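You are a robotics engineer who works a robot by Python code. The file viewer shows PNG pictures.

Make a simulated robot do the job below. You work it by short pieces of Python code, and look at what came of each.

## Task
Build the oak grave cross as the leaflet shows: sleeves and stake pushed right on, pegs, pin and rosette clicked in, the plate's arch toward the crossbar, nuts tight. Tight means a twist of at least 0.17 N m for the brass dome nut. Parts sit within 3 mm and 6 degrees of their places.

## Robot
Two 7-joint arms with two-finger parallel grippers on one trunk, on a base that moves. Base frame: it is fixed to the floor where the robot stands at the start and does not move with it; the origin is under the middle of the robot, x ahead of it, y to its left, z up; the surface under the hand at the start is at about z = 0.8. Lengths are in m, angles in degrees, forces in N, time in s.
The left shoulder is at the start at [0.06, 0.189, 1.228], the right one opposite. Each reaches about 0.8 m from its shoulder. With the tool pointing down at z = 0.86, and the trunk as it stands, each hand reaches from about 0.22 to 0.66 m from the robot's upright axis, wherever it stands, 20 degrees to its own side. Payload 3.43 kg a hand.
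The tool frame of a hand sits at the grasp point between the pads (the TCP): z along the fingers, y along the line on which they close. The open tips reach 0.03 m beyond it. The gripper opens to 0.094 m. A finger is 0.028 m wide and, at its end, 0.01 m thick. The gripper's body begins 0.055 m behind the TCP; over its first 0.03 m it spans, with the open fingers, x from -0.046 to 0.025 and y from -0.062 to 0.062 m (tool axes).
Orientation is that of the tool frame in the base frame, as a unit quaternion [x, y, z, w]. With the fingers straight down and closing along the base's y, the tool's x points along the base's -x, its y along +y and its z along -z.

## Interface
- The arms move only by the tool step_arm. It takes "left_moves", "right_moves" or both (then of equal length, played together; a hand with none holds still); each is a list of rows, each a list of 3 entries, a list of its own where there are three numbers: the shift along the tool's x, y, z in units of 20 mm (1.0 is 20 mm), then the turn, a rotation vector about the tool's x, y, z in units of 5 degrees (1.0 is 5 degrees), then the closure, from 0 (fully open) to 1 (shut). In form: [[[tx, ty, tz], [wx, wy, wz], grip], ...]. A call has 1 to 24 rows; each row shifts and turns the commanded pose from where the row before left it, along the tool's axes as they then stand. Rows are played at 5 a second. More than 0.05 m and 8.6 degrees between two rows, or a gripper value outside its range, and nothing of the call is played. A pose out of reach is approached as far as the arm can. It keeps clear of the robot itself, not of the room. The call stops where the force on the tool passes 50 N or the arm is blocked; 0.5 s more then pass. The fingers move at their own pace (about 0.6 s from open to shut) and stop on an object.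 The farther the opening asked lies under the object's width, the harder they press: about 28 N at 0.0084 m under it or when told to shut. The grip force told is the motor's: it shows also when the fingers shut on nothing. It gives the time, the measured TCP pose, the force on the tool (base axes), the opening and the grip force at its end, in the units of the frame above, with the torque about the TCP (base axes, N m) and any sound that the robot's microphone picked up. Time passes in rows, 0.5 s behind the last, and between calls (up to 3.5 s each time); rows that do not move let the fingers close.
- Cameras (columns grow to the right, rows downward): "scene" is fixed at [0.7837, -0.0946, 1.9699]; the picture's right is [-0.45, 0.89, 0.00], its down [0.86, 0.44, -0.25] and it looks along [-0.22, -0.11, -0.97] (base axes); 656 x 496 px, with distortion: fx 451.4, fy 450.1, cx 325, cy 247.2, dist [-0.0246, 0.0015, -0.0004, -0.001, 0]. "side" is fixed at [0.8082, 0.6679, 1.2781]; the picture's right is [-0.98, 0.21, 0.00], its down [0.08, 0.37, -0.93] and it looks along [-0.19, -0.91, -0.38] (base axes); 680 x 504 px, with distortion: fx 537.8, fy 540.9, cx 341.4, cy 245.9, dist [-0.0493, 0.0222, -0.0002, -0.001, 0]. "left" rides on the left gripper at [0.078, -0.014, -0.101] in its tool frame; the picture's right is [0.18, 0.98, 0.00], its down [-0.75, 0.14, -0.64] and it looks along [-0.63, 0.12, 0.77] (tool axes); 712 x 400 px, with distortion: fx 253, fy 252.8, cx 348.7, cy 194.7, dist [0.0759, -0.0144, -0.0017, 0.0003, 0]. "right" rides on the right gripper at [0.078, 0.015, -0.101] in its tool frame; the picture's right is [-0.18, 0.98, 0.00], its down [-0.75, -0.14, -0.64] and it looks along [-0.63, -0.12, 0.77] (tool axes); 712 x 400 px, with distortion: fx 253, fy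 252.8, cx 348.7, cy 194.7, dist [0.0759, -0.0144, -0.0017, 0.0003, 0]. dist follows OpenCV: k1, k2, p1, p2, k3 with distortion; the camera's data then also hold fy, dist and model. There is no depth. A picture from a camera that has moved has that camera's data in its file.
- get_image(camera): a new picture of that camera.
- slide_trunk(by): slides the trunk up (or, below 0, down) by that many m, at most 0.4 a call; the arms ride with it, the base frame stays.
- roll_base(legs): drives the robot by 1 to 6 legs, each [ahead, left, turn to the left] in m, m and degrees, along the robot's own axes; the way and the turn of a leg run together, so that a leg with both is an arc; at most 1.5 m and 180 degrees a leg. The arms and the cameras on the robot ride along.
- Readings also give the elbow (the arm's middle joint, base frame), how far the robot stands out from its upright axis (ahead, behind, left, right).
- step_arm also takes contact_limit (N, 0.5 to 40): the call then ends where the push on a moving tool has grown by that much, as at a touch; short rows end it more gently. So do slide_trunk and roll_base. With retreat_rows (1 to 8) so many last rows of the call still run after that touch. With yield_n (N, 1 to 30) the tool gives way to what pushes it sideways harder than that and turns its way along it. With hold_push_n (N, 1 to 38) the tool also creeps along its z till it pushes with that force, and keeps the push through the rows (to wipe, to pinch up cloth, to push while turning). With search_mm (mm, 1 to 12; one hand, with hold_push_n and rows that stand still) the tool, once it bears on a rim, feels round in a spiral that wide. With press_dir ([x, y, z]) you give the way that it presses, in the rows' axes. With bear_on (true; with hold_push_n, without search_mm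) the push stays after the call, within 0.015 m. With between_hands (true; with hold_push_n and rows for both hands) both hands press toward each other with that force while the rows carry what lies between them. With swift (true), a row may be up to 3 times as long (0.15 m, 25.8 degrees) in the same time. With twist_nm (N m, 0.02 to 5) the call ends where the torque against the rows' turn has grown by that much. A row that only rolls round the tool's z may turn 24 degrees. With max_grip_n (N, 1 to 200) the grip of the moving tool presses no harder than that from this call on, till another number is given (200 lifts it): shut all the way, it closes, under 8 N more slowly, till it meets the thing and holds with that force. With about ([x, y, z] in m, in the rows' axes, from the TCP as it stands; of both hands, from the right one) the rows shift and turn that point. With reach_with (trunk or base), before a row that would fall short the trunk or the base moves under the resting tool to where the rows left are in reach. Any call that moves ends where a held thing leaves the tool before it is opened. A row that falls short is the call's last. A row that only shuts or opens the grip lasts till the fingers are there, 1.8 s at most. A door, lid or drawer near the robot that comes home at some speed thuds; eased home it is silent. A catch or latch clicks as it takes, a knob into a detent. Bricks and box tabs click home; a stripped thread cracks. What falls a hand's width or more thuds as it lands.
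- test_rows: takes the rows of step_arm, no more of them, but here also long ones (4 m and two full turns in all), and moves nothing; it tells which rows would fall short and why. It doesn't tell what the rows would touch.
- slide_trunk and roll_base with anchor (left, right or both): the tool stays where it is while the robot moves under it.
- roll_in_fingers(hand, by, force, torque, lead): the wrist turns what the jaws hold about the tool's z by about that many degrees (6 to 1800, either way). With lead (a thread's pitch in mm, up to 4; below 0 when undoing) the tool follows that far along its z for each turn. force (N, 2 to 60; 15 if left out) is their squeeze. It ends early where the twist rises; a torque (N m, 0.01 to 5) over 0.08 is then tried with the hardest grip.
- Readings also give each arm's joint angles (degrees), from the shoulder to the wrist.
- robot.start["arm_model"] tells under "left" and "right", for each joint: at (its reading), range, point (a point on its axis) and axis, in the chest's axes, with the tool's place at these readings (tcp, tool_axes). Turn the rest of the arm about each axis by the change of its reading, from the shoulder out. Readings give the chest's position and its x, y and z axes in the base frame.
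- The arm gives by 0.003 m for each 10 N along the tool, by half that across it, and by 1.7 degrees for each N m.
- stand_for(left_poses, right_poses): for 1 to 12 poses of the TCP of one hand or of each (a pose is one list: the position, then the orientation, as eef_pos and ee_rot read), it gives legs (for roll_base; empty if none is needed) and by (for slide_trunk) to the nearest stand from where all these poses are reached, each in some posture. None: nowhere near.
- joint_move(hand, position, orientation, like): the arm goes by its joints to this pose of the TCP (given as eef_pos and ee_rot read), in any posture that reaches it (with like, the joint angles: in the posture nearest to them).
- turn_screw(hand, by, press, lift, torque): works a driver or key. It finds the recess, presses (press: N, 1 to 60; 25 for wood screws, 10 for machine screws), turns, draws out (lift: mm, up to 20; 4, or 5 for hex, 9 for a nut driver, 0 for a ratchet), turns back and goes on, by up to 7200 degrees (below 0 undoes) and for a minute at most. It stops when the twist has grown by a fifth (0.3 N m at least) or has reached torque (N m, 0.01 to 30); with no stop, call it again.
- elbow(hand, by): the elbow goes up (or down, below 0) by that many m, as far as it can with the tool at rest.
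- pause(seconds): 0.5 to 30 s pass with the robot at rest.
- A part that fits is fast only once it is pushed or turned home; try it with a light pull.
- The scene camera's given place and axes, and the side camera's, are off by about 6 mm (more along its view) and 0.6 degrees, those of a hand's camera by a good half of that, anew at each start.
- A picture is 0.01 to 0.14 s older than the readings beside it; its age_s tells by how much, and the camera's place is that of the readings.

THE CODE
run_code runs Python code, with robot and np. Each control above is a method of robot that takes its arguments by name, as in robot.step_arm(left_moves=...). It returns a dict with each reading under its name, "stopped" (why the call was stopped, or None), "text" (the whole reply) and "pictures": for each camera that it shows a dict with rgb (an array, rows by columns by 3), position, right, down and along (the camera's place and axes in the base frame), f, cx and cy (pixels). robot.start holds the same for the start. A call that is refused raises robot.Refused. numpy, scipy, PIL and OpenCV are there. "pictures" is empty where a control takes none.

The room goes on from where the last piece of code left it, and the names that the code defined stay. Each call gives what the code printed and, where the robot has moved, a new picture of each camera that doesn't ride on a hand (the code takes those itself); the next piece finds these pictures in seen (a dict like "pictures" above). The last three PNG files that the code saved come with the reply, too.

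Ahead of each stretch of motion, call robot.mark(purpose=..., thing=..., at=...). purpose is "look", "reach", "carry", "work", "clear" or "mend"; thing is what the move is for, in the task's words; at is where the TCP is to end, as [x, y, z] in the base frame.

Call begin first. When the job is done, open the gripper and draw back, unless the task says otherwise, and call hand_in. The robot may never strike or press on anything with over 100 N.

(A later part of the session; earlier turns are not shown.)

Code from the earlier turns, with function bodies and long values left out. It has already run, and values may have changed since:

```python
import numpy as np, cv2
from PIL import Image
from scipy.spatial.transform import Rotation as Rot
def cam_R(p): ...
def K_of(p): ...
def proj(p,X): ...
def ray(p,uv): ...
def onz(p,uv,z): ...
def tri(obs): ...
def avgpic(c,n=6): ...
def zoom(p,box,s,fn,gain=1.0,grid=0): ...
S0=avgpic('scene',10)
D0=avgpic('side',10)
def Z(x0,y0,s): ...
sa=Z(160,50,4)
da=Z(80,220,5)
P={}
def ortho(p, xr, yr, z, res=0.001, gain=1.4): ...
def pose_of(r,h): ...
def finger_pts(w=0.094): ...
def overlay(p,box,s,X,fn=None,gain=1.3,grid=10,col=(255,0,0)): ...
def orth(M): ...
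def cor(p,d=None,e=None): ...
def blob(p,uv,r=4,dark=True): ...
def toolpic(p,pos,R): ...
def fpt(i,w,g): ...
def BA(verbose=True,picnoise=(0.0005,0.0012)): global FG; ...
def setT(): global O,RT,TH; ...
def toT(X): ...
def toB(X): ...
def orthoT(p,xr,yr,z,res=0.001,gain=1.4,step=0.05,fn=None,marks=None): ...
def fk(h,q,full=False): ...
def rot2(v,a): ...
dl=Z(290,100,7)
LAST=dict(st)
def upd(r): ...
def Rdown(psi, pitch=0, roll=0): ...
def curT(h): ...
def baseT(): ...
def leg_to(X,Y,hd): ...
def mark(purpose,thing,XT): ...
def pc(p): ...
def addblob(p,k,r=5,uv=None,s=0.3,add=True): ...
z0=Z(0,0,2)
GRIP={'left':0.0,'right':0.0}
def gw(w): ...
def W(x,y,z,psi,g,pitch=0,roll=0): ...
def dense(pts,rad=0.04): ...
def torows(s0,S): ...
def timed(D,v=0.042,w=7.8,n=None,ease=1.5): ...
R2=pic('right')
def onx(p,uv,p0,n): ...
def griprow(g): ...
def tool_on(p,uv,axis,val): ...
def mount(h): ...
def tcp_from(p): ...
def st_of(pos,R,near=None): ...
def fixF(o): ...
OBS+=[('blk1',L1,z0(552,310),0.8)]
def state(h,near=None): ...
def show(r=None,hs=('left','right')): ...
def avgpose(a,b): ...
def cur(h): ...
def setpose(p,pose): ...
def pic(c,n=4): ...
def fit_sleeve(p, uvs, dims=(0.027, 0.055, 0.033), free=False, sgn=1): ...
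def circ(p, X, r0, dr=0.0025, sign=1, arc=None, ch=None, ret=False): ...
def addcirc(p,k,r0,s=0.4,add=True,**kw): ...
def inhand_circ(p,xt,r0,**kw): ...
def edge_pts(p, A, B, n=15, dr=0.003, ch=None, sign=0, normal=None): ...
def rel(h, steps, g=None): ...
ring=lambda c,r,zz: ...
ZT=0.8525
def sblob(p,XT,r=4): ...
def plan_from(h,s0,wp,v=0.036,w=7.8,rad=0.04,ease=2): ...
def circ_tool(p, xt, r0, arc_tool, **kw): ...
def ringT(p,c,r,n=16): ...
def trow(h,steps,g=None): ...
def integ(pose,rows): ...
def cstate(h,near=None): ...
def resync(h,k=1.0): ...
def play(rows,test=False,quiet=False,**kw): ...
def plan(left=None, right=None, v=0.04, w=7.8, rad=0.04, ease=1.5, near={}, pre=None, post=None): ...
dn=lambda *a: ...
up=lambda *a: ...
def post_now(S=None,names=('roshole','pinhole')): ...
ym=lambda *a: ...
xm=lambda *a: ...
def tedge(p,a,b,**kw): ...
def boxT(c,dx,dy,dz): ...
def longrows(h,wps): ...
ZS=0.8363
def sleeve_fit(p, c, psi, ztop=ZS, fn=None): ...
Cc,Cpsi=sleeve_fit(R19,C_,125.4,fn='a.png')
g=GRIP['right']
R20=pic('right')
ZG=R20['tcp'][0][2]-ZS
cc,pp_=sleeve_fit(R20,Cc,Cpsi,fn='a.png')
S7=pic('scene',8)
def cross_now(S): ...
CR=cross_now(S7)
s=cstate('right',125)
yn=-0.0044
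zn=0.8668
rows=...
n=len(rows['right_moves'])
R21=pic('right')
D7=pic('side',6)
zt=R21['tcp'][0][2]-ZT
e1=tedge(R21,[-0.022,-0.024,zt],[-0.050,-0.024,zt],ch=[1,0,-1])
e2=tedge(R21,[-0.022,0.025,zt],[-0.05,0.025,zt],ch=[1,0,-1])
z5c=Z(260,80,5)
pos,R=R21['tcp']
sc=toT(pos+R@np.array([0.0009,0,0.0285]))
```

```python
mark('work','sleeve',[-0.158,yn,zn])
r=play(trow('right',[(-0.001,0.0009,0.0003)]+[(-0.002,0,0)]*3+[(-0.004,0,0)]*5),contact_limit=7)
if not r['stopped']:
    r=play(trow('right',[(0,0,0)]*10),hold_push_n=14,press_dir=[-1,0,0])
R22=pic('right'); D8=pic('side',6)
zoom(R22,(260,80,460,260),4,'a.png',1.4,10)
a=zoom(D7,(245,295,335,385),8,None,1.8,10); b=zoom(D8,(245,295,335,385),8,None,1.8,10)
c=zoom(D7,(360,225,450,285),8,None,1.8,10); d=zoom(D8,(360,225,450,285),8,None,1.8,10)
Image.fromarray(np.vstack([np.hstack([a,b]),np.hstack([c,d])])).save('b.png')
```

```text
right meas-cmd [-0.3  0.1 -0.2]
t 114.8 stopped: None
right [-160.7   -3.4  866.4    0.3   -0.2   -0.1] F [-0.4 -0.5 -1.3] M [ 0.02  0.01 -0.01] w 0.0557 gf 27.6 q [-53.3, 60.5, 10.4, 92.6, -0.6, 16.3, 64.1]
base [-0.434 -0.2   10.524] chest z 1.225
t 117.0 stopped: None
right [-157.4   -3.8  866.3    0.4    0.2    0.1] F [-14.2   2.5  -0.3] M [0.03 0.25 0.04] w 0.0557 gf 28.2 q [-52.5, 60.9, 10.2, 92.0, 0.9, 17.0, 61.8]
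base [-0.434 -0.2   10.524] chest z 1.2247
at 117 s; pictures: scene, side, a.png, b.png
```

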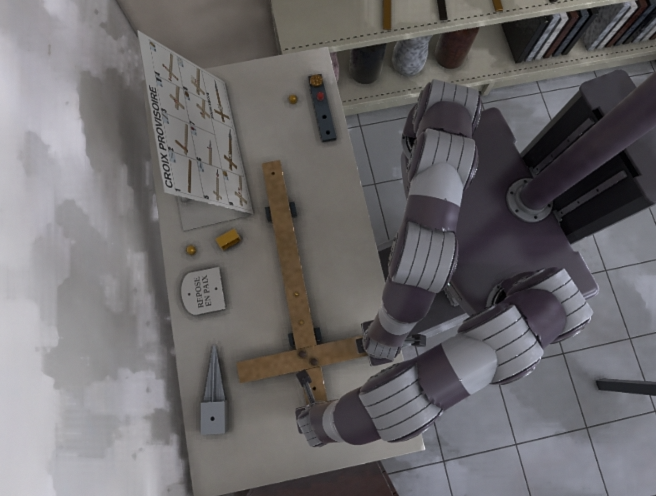

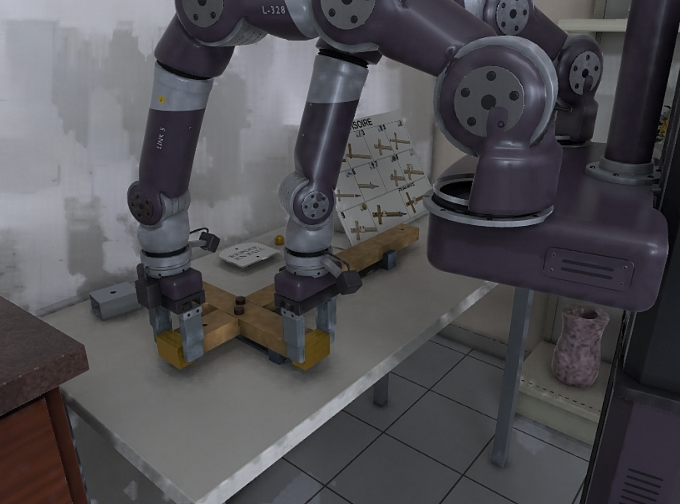

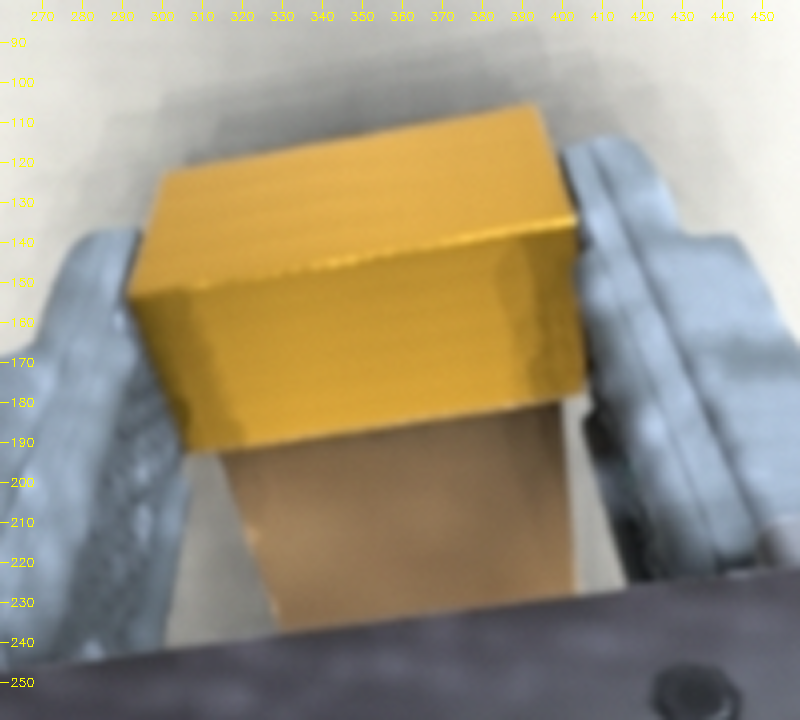

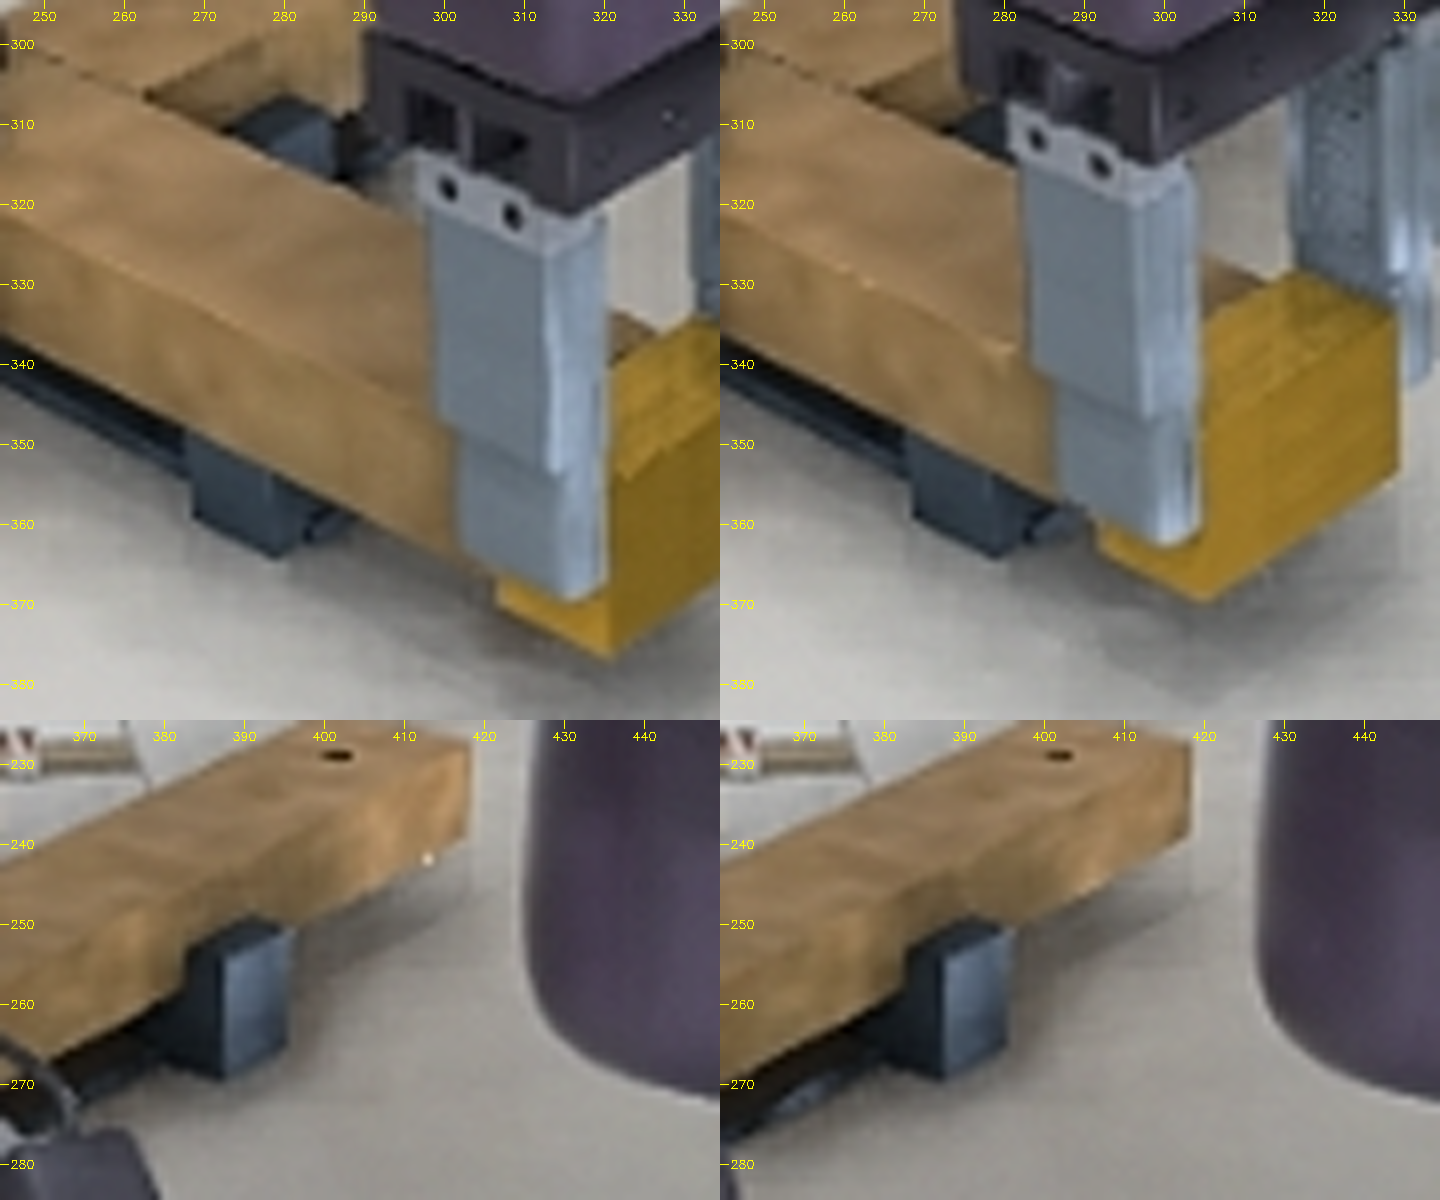

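```python
def shift_between(a,b,box):
    x0,y0,x1,y1=box
    A=a['rgb'][y0:y1,x0:x1].astype(np.float32).mean(2); B=b['rgb'][y0:y1,x0:x1].astype(np.float32).mean(2)
    M=np.eye(2,3,dtype=np.float32); cc,M=cv2.findTransformECC(A,B,M,cv2.MOTION_TRANSLATION,(3,100,1e-6),None,1); return M[:,2].round(2),round(cc,3)
for d in (0.003,0.001,0.001):
    r=play(trow('right',[(d/2,0,0),(d/2,0,0),(0,0,0),(0,0,0),(0,0,0)]),quiet=True)
    Dn=pic('side',6)
    print(d,(np.array(LAST['right_wrist_force'])@RT).round(1),'pegs',shift_between(D8,Dn,(228,292,250,320)),'sleeve',shift_between(D8,Dn,(296,345,334,374)))
    if (np.array(LAST['right_wrist_force'])@RT)[0]>2: break
resync('right'); show(r,['right'])
```

```text
0.003 [-4.8 -0.3 -1.8] pegs (array([-0.01, -0.03], dtype=float32), 0.999) sleeve (array([-0.12,  0.04], dtype=float32), 0.967)
0.001 [-2.2 -0.  -1.7] pegs (array([-0.  , -0.02], dtype=float32), 0.999) sleeve (array([ 0.02, -0.36], dtype=float32), 0.873)
0.001 [ 1.5 -0.5 -2.8] pegs (array([-0.02,  0.01], dtype=float32), 0.999) sleeve (array([ 0.01, -0.44], dtype=float32), 0.925)
t 120.3 stopped: None
right [-158.    -3.2  867.9    0.3   -0.2    0. ] F [ 1.5 -0.5 -2.8] M [-0.05 -0.03  0.01] w 0.0557 gf 28.7 q [-53.2, 60.5, 10.4, 92.3, -0.9, 16.5, 64.2]
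base [-0.434 -0.2   10.524] chest z 1.2239
at 120 s; pictures: scene, side
```

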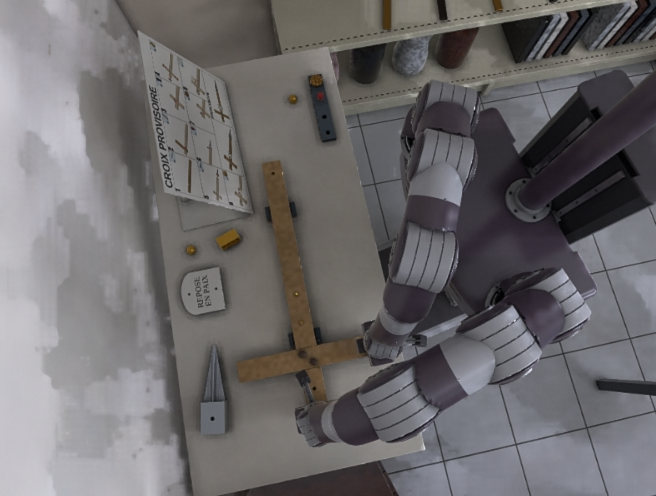

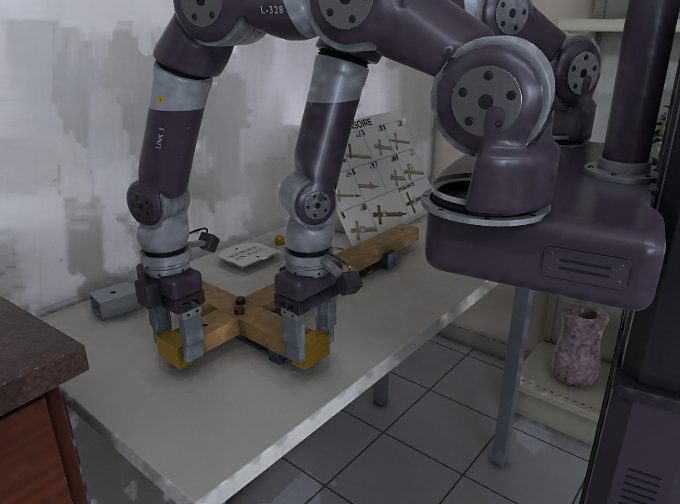

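```python
r=play(trow('right',[(0.0007,0,0.0002),(0.0008,0,0.0002),(0,0,0),(0,0,0),(0,0,0)]))
Dn=pic('side',8)
print('pegs',shift_between(D8,Dn,(228,292,250,320)),'sleeve',shift_between(D8,Dn,(296,345,334,374)),'finger',shift_between(D8,Dn,(278,305,302,322)))
```

```text
right meas-cmd [-0.6 -0.3 -1.4]
t 121.4 stopped: None
right [-160.1   -3.5  866.1    0.3   -0.2   -0.1] F [ 0.3  0.  -0.7] M [ 0.   -0.01 -0.04] w 0.0557 gf 27.7 q [-53.3, 60.5, 10.5, 92.4, -0.6, 16.3, 64.2]
base [-0.434 -0.2   10.524] chest z 1.2239
pegs (array([-0.02,  0.01], dtype=float32), 0.999) sleeve (array([0.6 , 0.63], dtype=float32), 0.937) finger (array([0.7 , 0.64], dtype=float32), 0.965)
at 121 s; pictures: scene, side
```

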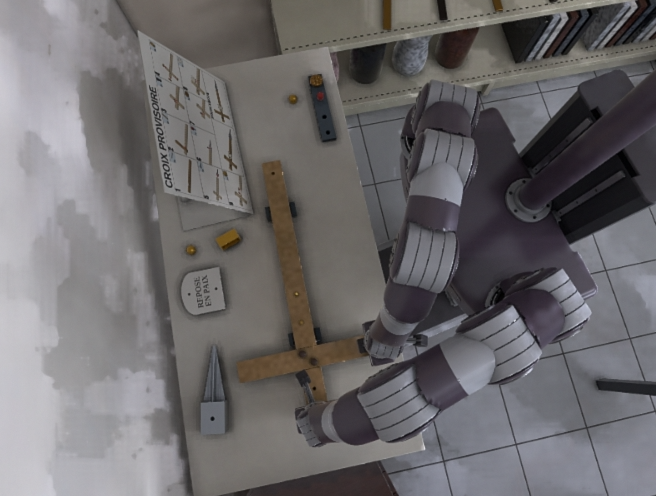

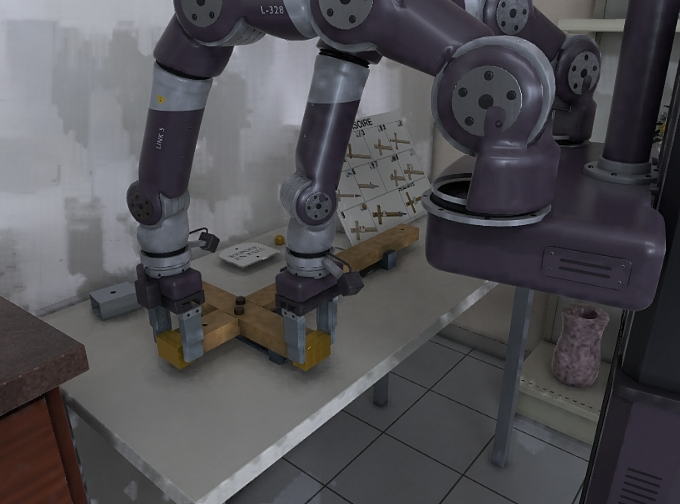

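```python
resync('right',0.5)
r=play(trow('right',[(-0.001,0,0),(-0.001,0,0),(-0.001,0,0),(0,0,0),(0,0,0)]))
Dn=pic('side',8); print('pegs',shift_between(D8,Dn,(228,292,250,320)),'sleeve',shift_between(D8,Dn,(296,345,334,374)))
Sc=cor(S0);Dc=cor(D0)
for a,b in[((222,760),(1117,78)),((298,714),(1228,92)),((318,738),(1205,111)),((241,784),(1098,97))]:
    X,e=tri([(Sc,sa(*a)),(Dc,da(*b))]); print((toT(X)*1e3).round(1),np.round(e,1).tolist())
for nm,a,b in [('leaf top L',(164,191),dl(82,208)),('stand foot',sa(93,723),dl(187,880))]:
    X,e=tri([(Sc,a),(Dc,b)]);print(nm,toT(X).round(3),e)
print('leaf bot L',toT(onz(Sc,[sa(372,655)],0.803)).round(3), toT(onz(cor(R2),[z0(264,156)],0.803)).round(3))
orthoT(Sc,(0.10,0.2),(-0.40,-0.30),0.8363,0.000125,1.5,0.01,'b.png');
```

```text
right meas-cmd [-1.5  0.9  0.6]
t 122.5 stopped: None
right [-158.3   -2.5  867.2    0.3   -0.2   -0. ] F [-2.   0.4 -1.4] M [0.   0.05 0.01] w 0.0557 gf 28.4 q [-53.0, 60.6, 10.4, 92.2, -0.5, 16.6, 63.7]
base [-0.434 -0.2   10.524] chest z 1.2239
pegs (array([-0.01,  0.02], dtype=float32), 0.999) sleeve (array([-0.07, -0.22], dtype=float32), 0.926)
[ 177.7 -343.7  837. ] [[0.1, -0.2], [-0.3, 0.0]]
[ 125.5 -363.5  837.1] [[-0.1, 0.1], [0.2, -0.0]]
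[ 117.4 -342.8  836.6] [[-0.7, 1.0], [1.4, -0.2]]
[ 169.4 -324.5  835.7] [[-0.2, 0.3], [0.4, -0.1]]
leaf top L [ 0.223 -0.397  1.067] [array([-0.1,  0.2]), array([ 0.2, -0. ])]
stand foot [ 0.237 -0.411  0.827] [array([ 7.3, -9.4]), array([-12.5,   0.9])]
leaf bot L [[ 0.075 -0.406  0.803]] [[ 0.076 -0.403  0.803]]
at 123 s; pictures: scene, side, b.png
```

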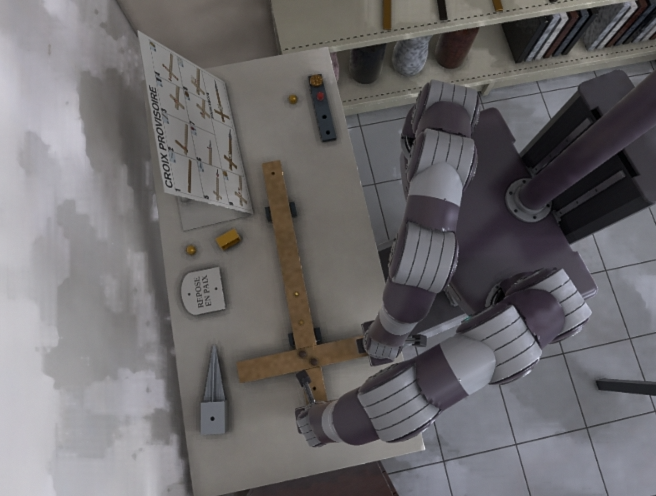

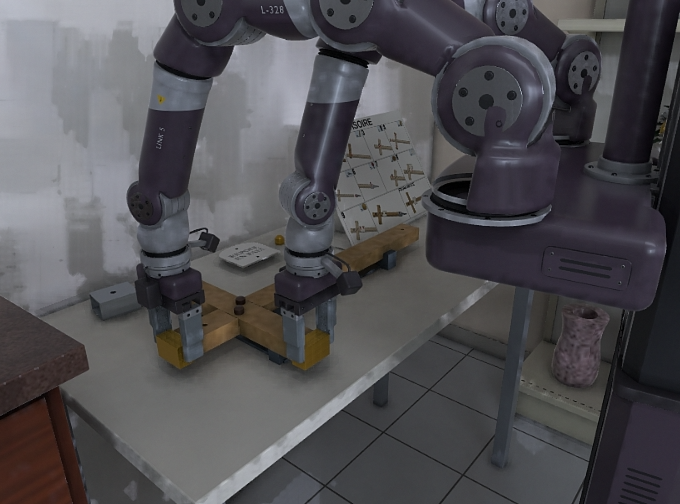

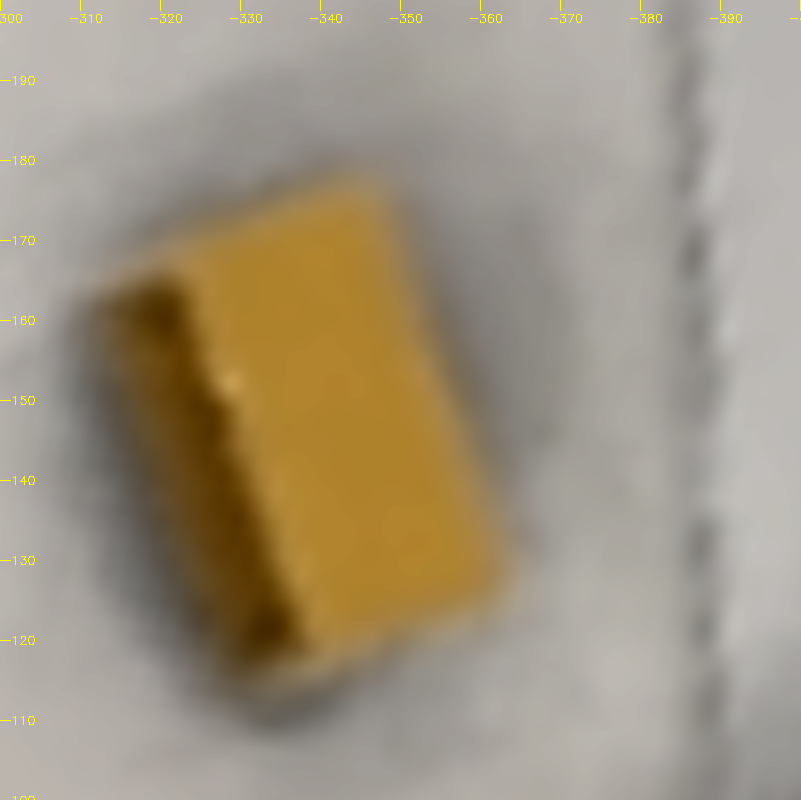

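```python
g=gw(0.069); B_=np.array([0.147,-0.3435])
mark('clear','sleeve',[-0.158,-0.003,0.90])
r=play({'right_moves':[griprow(g)]},quiet=True); resync('right',0.5); resync('left')
s=cstate('right',0); sl=cstate('left',90)
rows=plan(left=[W(sl[0],sl[1],0.95,90,GRIP['left'])],right=[W(s[0],s[1],0.925,0,g),W(0.10,-0.285,0.93,-65,g,-8),W(B_[0]-0.002,B_[1]+0.004,0.915,-71,g,-8),W(B_[0],B_[1],0.885,-71,g,-8)],rad={'left':0.02,'right':[0.03,0.05,0.015]},pre={'right':up(8,16)},post={'right':dn(5,3)})
play(rows,test=True)
mark('reach','sleeve',[B_[0],B_[1],0.885])
r=play(rows)
R23=pic('right'); D9=pic('side',8)
print('sleeve',shift_between(D8,D9,(310,345,334,374)))
Bc,Bpsi=sleeve_fit(R23,B_,-71,fn=None)
a=np.radians(Bpsi); u=np.array([np.cos(a),np.sin(a),0]); v=np.array([-np.sin(a),np.cos(a),0])
overlay(cor(R23),(0,0,712,400),2,[toB(Bc+i*0.013*u+j*0.0277*v) for i in(-1,1) for j in(-1,1)],'a.png',1.3,20)
zoom(D9,(140,260,350,390),6,'b.png',1.8,10);
```

```text
18 rows: every row is in reach
left meas-cmd [ 1.  -3.7  0.3]
right meas-cmd [ 0.7 -2.9 -0.3]
t 127.8 stopped: None
left [  0.7 117.8 950.3  90.1  -0.1  -0.3] F [ 0.3 -0.6  1. ] M [-0.05  0.02 -0.02] w 0.0664 gf 0.1 q [5.8, 44.9, 17.8, 89.4, 0.0, 28.0, 73.8]
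right [ 147.7 -346.4  884.7  -71.    -7.7    0.1] F [-0.3  0.6  0.3] M [-0.02 -0.01 -0.01] w 0.0696 gf 0.0 q [4.2, 66.3, 7.9, 73.5, -14.5, 31.4, 89.5]
base [-0.434 -0.2   10.524] chest z 1.2245
sleeve (array([-0.13,  0.07], dtype=float32), 0.852)
sleeve [ 148.4 -342.9  836.3] psi -71.15 width 55.2
at 128 s; pictures: scene, side, a.png, b.png
```

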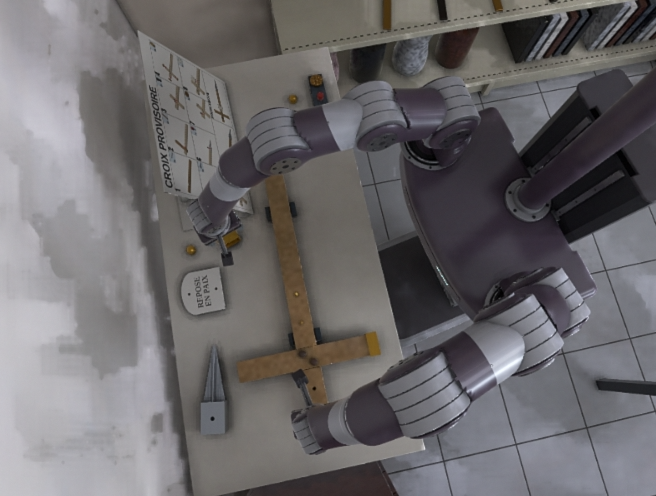

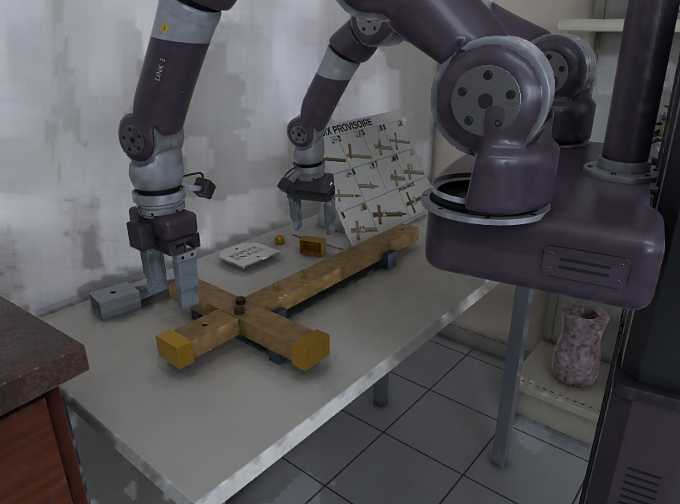

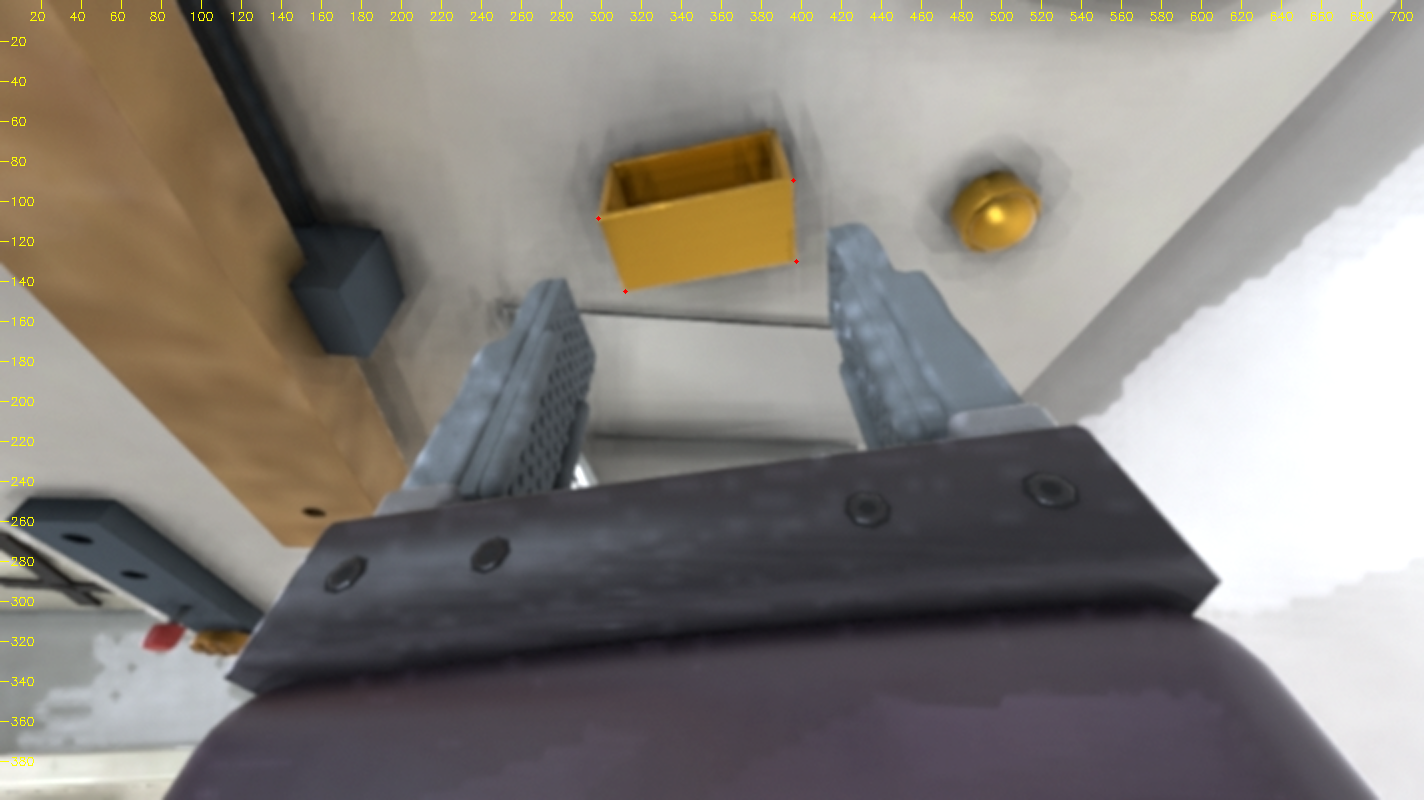

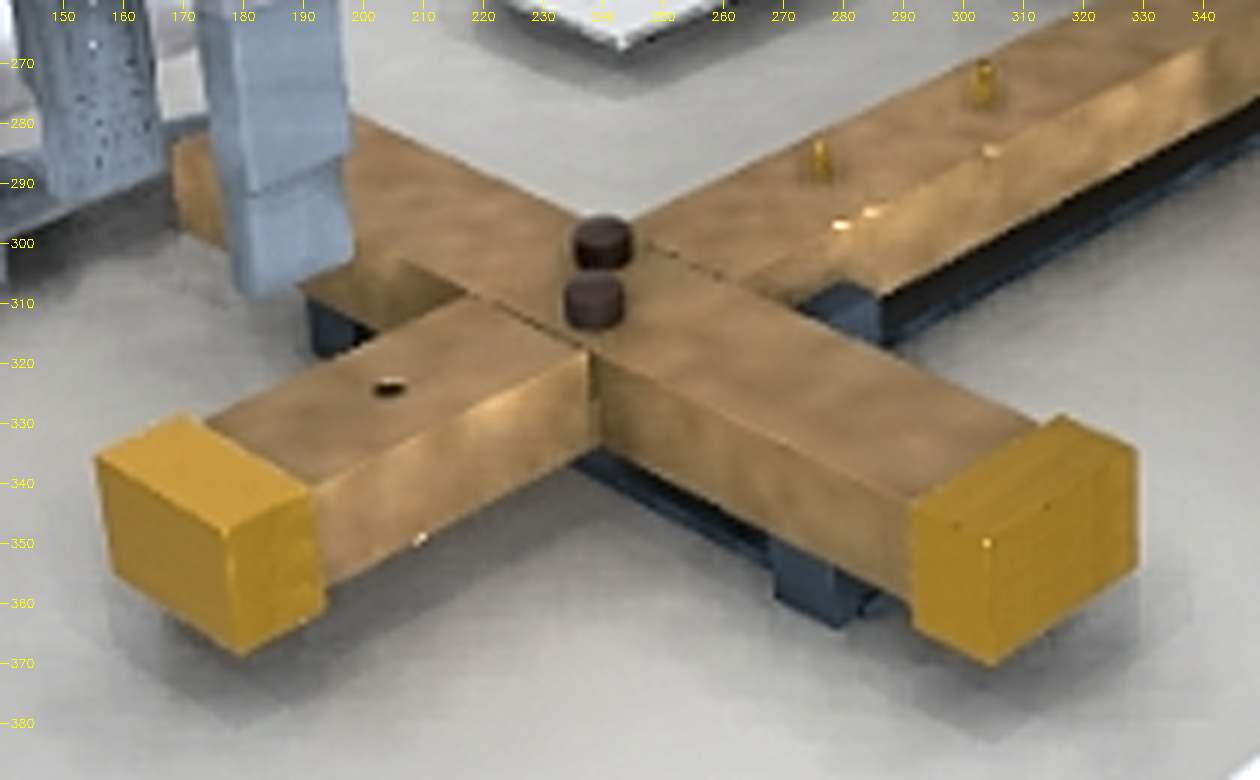

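```python
resync('right',0.8); resync('left')
t=Bc-0.0028*u; g=GRIP['right']
mark('reach','sleeve',[t[0],t[1],0.848])
rows=plan(right=[W(t[0],t[1],0.868,Bpsi,g,-8),W(t[0],t[1],0.848,Bpsi,g,-8)],v=0.016,ease=1,rad=0.01)
rows['right_moves']+=[griprow(g),griprow(1)]
r=play(rows)
R24=pic('right'); pos,R=R24['tcp']
cc,pp_=sleeve_fit(R24,Bc,Bpsi,fn='a.png'); BH=(toB(cc)-pos)@R; BR=R.T@RT@Rot.from_euler('z',pp_,degrees=True).as_matrix(); print('top centre in tool',BH*1e3,np.degrees(Rot.from_matrix(BR@np.diag([-1,1,-1])).as_rotvec()))
def shoulders(X,Y,h):
    c,s=np.cos(np.radians(h)),np.sin(np.radians(h)); M=np.array([[c,-s],[s,c]])
    return np.array([X,Y])+M@[0.059,-0.188],np.array([X,Y])+M@[0.059,0.19],M
for stand in [(-0.26,-0.14,20),(-0.27,-0.13,20),(-0.28,-0.13,24)]:
    RS,LS,M=shoulders(*stand)
    print(stand,'far end',np.linalg.norm(RS-[0.20,-0.003]).round(3),'stake',np.linalg.norm(RS-[0.248,0.08]).round(3),'leg in robot frame',((np.array([-0.19,0.2])-stand[:2])@M).round(3),'column corner X',(stand[0]+(M@[-0.09,-0.135])[0]).round(3))
D10=pic('side',4); zoom(D10,(400,150,680,504),2.5,'b.png',2.0,20);
```

```text
right meas-cmd [ 0.2  1.5 -0.5]
t 130.5 stopped: None
right [ 147.7 -338.8  847.5  -71.    -7.9   -0.1] F [ 0.5 -0.2  0.2] M [-0.02 -0.05 -0.03] w 0.0557 gf 28.4 q [3.4, 72.1, 8.2, 68.7, -15.7, 30.0, 91.7]
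base [-0.434 -0.2   10.524] chest z 1.2245
sleeve [ 148.4 -340.8  836.3] psi -70.43 width 55.1
top centre in tool [-0.52710563  0.01012915 11.34784314] [ 0.02829242  7.94224499 -0.54621284]
(-0.26, -0.14, 20) far end 0.449 stake 0.541 leg in robot frame [0.182 0.296] column corner X -0.298
(-0.27, -0.13, 20) far end 0.451 stake 0.541 leg in robot frame [0.188 0.283] column corner X -0.308
(-0.28, -0.13, 24) far end 0.445 stake 0.535 leg in robot frame [0.216 0.265] column corner X -0.307
at 131 s; pictures: scene, side, a.png, b.png
```

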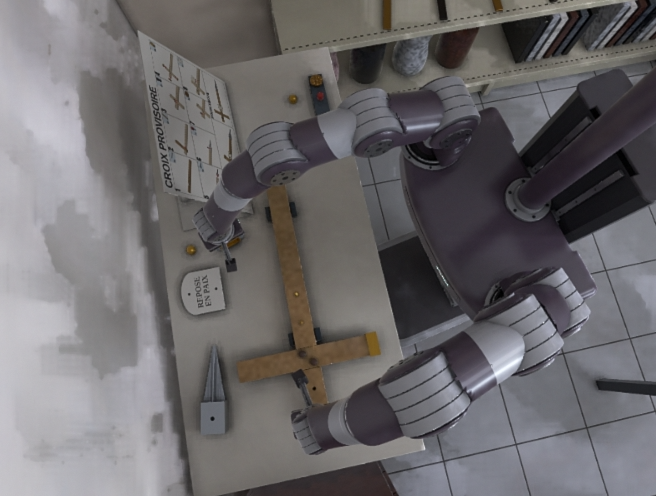

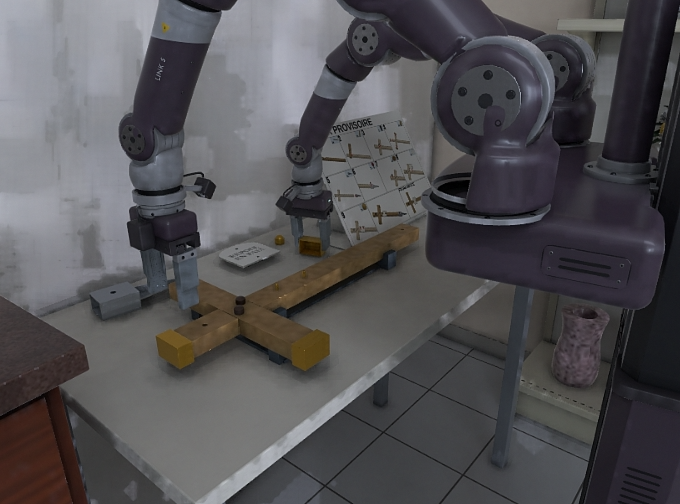

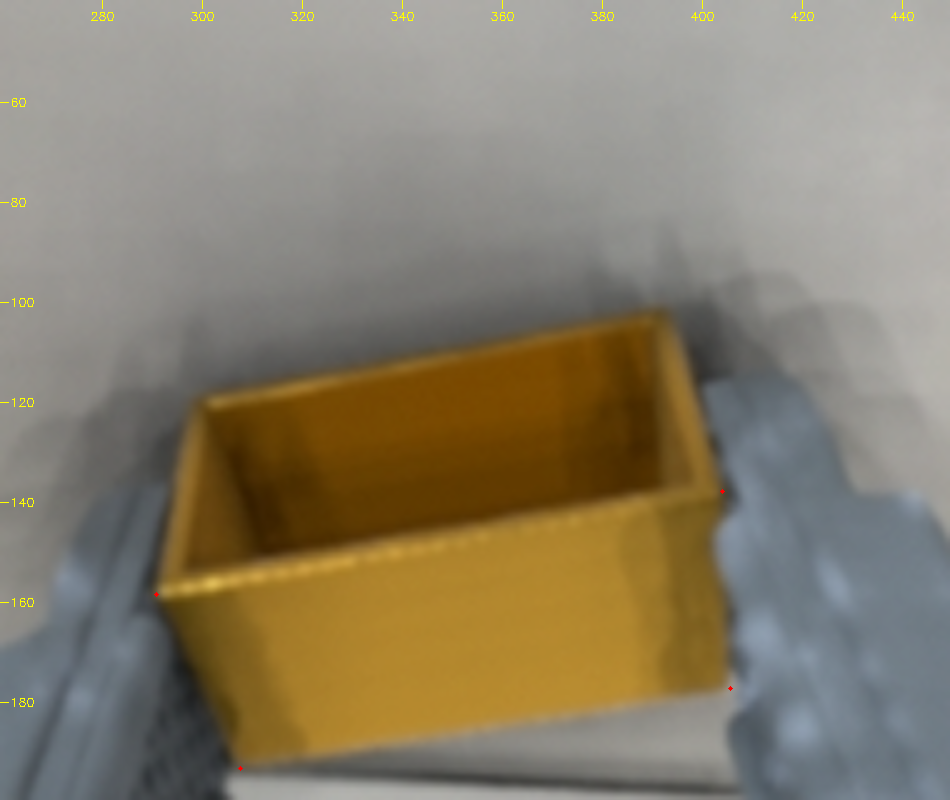

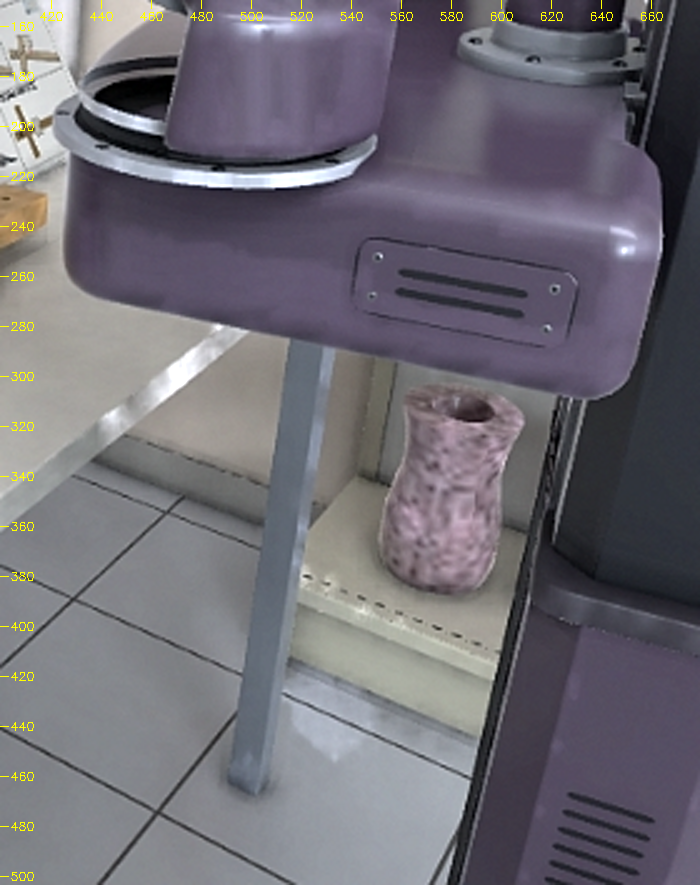

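```python
ST2=(-0.245,-0.125,22)
def ride(pT,frm,to):
    _,_,M0=shoulders(*frm); _,_,M1=shoulders(*to)
    return np.array(to[:2])+M1@(M0.T@(np.array(pT[:2])-frm[:2]))
b=baseT(); tgt=ride([0.212,-0.003],np.array(ST2),b); print(tgt,'left will be at',ride(cstate('left')[:2],b,ST2))
s=cstate('right',-71)
mark('carry','sleeve',[0.212,-0.003,0.93])
rows=plan(right=[W(s[0]-0.003,s[1]+0.012,0.905,-71,1,-8),W(tgt[0],tgt[1],0.93,0.3-(ST2[2]-b[2]),1,-8)],v=0.032,rad=0.03,pre={'right':up(3,5,8)},ease=1.5)
play(rows,test=True); r=play(rows)
if not r['stopped']:
    r=upd(robot.roll_base(legs=[leg_to(*ST2)])); resync('left'); resync('right'); show(r)
R25=pic('right'); zoom(R25,(0,0,712,400),2,'a.png',1.3,20);
```

```text
[ 0.03774431 -0.17107078] left will be at [0.11818823 0.27267787]
14 rows: every row is in reach
right meas-cmd [ 0.6  1.4 -1.8]
t 134.3 stopped: None
right [  38.4 -169.7  928.2  -11.6   -8.2    0.2] F [-0.3 -0.4 -1.3] M [ 0.02 -0.02  0.03] w 0.0557 gf 28.1 q [-20.2, 48.2, 15.3, 94.7, -19.8, 16.8, 61.0]
base [-0.434 -0.2   10.524] chest z 1.224
t 136.6 stopped: None
left [119.3 273.8 949.2 101.5   0.1  -0.2] F [-1.   0.  -0.7] M [-0.    0.01  0.  ] w 0.0664 gf 0.0 q [5.9, 44.9, 17.8, 89.3, 0.0, 28.1, 73.7]
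right [214.4  -1.8 929.   -0.2  -8.2   0.2] F [ 0.7 -0.2  0.2] M [-0.02  0.03 -0.03] w 0.0557 gf 28.4 q [-20.2, 48.1, 15.3, 94.7, -19.8, 16.8, 61.1]
base [-0.243 -0.124 22.024] chest z 1.2232
at 137 s; pictures: scene, side, a.png
```

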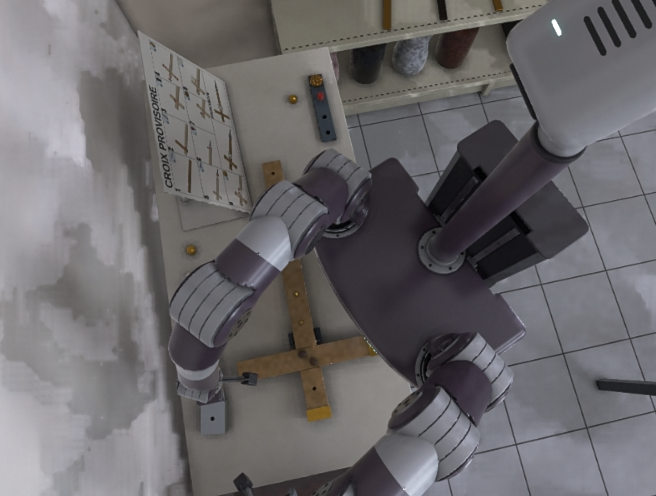

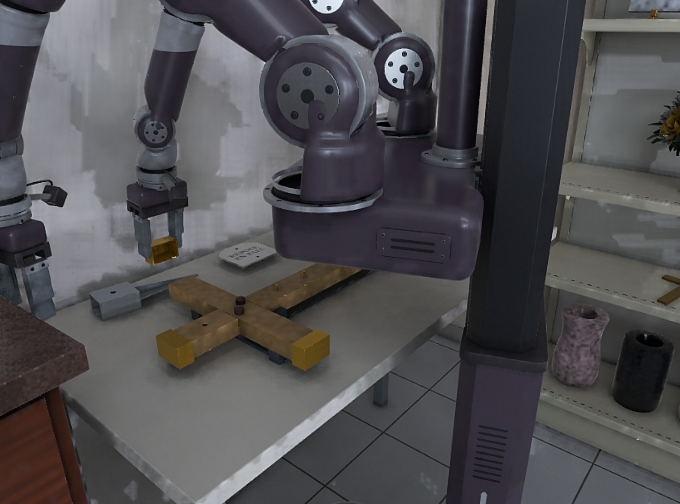

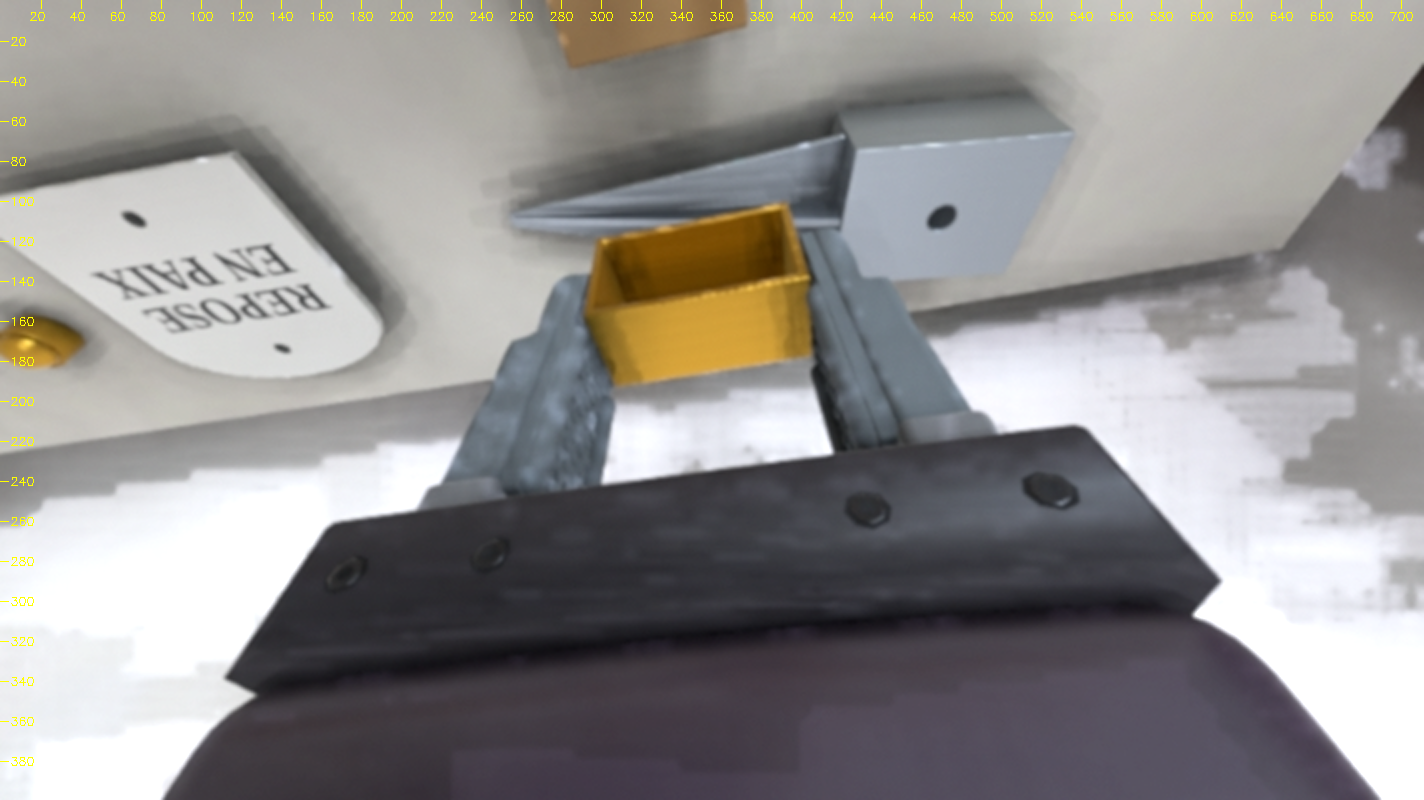

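```python
fe=toT(onz(cor(R25),[z0(571,68),z0(747,26)],ZT)); print('far end',(fe*1e3).round(1))
addcirc(R25,'stakehole',0.0045,s=0.4); addcirc(R25,'pl2',0.0035,s=0.4,dr=0.002); addcirc(R25,'pl1',0.0035,s=0.5,dr=0.002)
for k,uv in dict(stk3=(858,149),stk2=(1074,131),stk1=(1003,274),stktip=(510,219),plc2=(238,152)).items():
    print(k,(np.array(z0(*uv))-proj(cor(R25),P[k])[0]).round(1)); OBS.append((k,R25,z0(*uv),0.9))
S8=pic('scene',6); CR=cross_now(S8) if False else CR
yf=fe[:,1].mean(); xf=fe[:,0].mean(); print(xf,yf)
yf=(yf-0.0026)/2; xf=(xf+0.1707)/2
mark('carry','sleeve',[xf+0.017,yf,0.8668])
rows=plan(right=[W(xf+0.028,yf,0.8668,0.3,1,-8),W(xf+0.017,yf,0.8668,0.3,1,-8)],v=0.02,rad=0.006,post={'right':xm(-3,-2,-2)},ease=1)
r=play(rows)
R26=pic('right'); D11=pic('side',6)
def bar_vs_sleeve(p):
    pos,R=p['tcp']; c=toT(pos+R@BH); x0=c[0]-0.013
    o1,_=edge_pts(p,toB([x0-0.015,yf+0.0248,ZT]),toB([x0-0.05,yf+0.0248,ZT]),ch=[1,0,-1]); o2,_=edge_pts(p,toB([x0-0.015,yf-0.0248,ZT]),toB([x0-0.05,yf-0.0248,ZT]),ch=[1,0,-1])
    print('sleeve top centre',(c*1e3).round(1),'bar centre Y',((yf-(o1+o2)/2)*1e3).round(2),'width',((0.0496-o1+o2)*1e3).round(2))
    return c
c=bar_vs_sleeve(R26)
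zoom(R26,(240,20,460,220),5,'a.png',1.4,10); zoom(D11,(130,255,220,325),12,'b.png',1.8,10);
```

```text
far end [[169.9 -27.8 852.5]
 [170.   21.  852.5]]
stakehole shift [-0.45  0.1   0.  ] r 4.93 e 0.1 [470.5 108.4]
pl2 shift [-0.45  0.58  0.  ] r 3.1 e 0.08 [ 66.7 109.3]
pl1 shift [-0.63  0.26  0.  ] r 2.85 e 0.22 [140.8 173.7]
stk3 [0.4 2.8]
stk2 [-3.7  2.3]
stk1 [2.8 1.7]
stktip [ 1.1 -1.8]
plc2 [ 1.6 -0.8]
0.16992653168803803 -0.003412716011319773
right meas-cmd [ 0.6  0.3 -0.3]
t 138.5 stopped: None
right [187.9  -2.7 866.5   0.2  -8.1  -0.1] F [ 0.7 -0.2 -1.4] M [-0.02  0.02  0.  ] w 0.0557 gf 28.2 q [-22.6, 51.6, 25.6, 88.4, -33.7, 10.0, 77.3]
base [-0.243 -0.124 22.024] chest z 1.2232
sleeve top centre [190.   -2.6 855.4] bar centre Y [-3.18 -3.15] width [48.99 48.99]
at 139 s; pictures: scene, side, a.png, b.png
```

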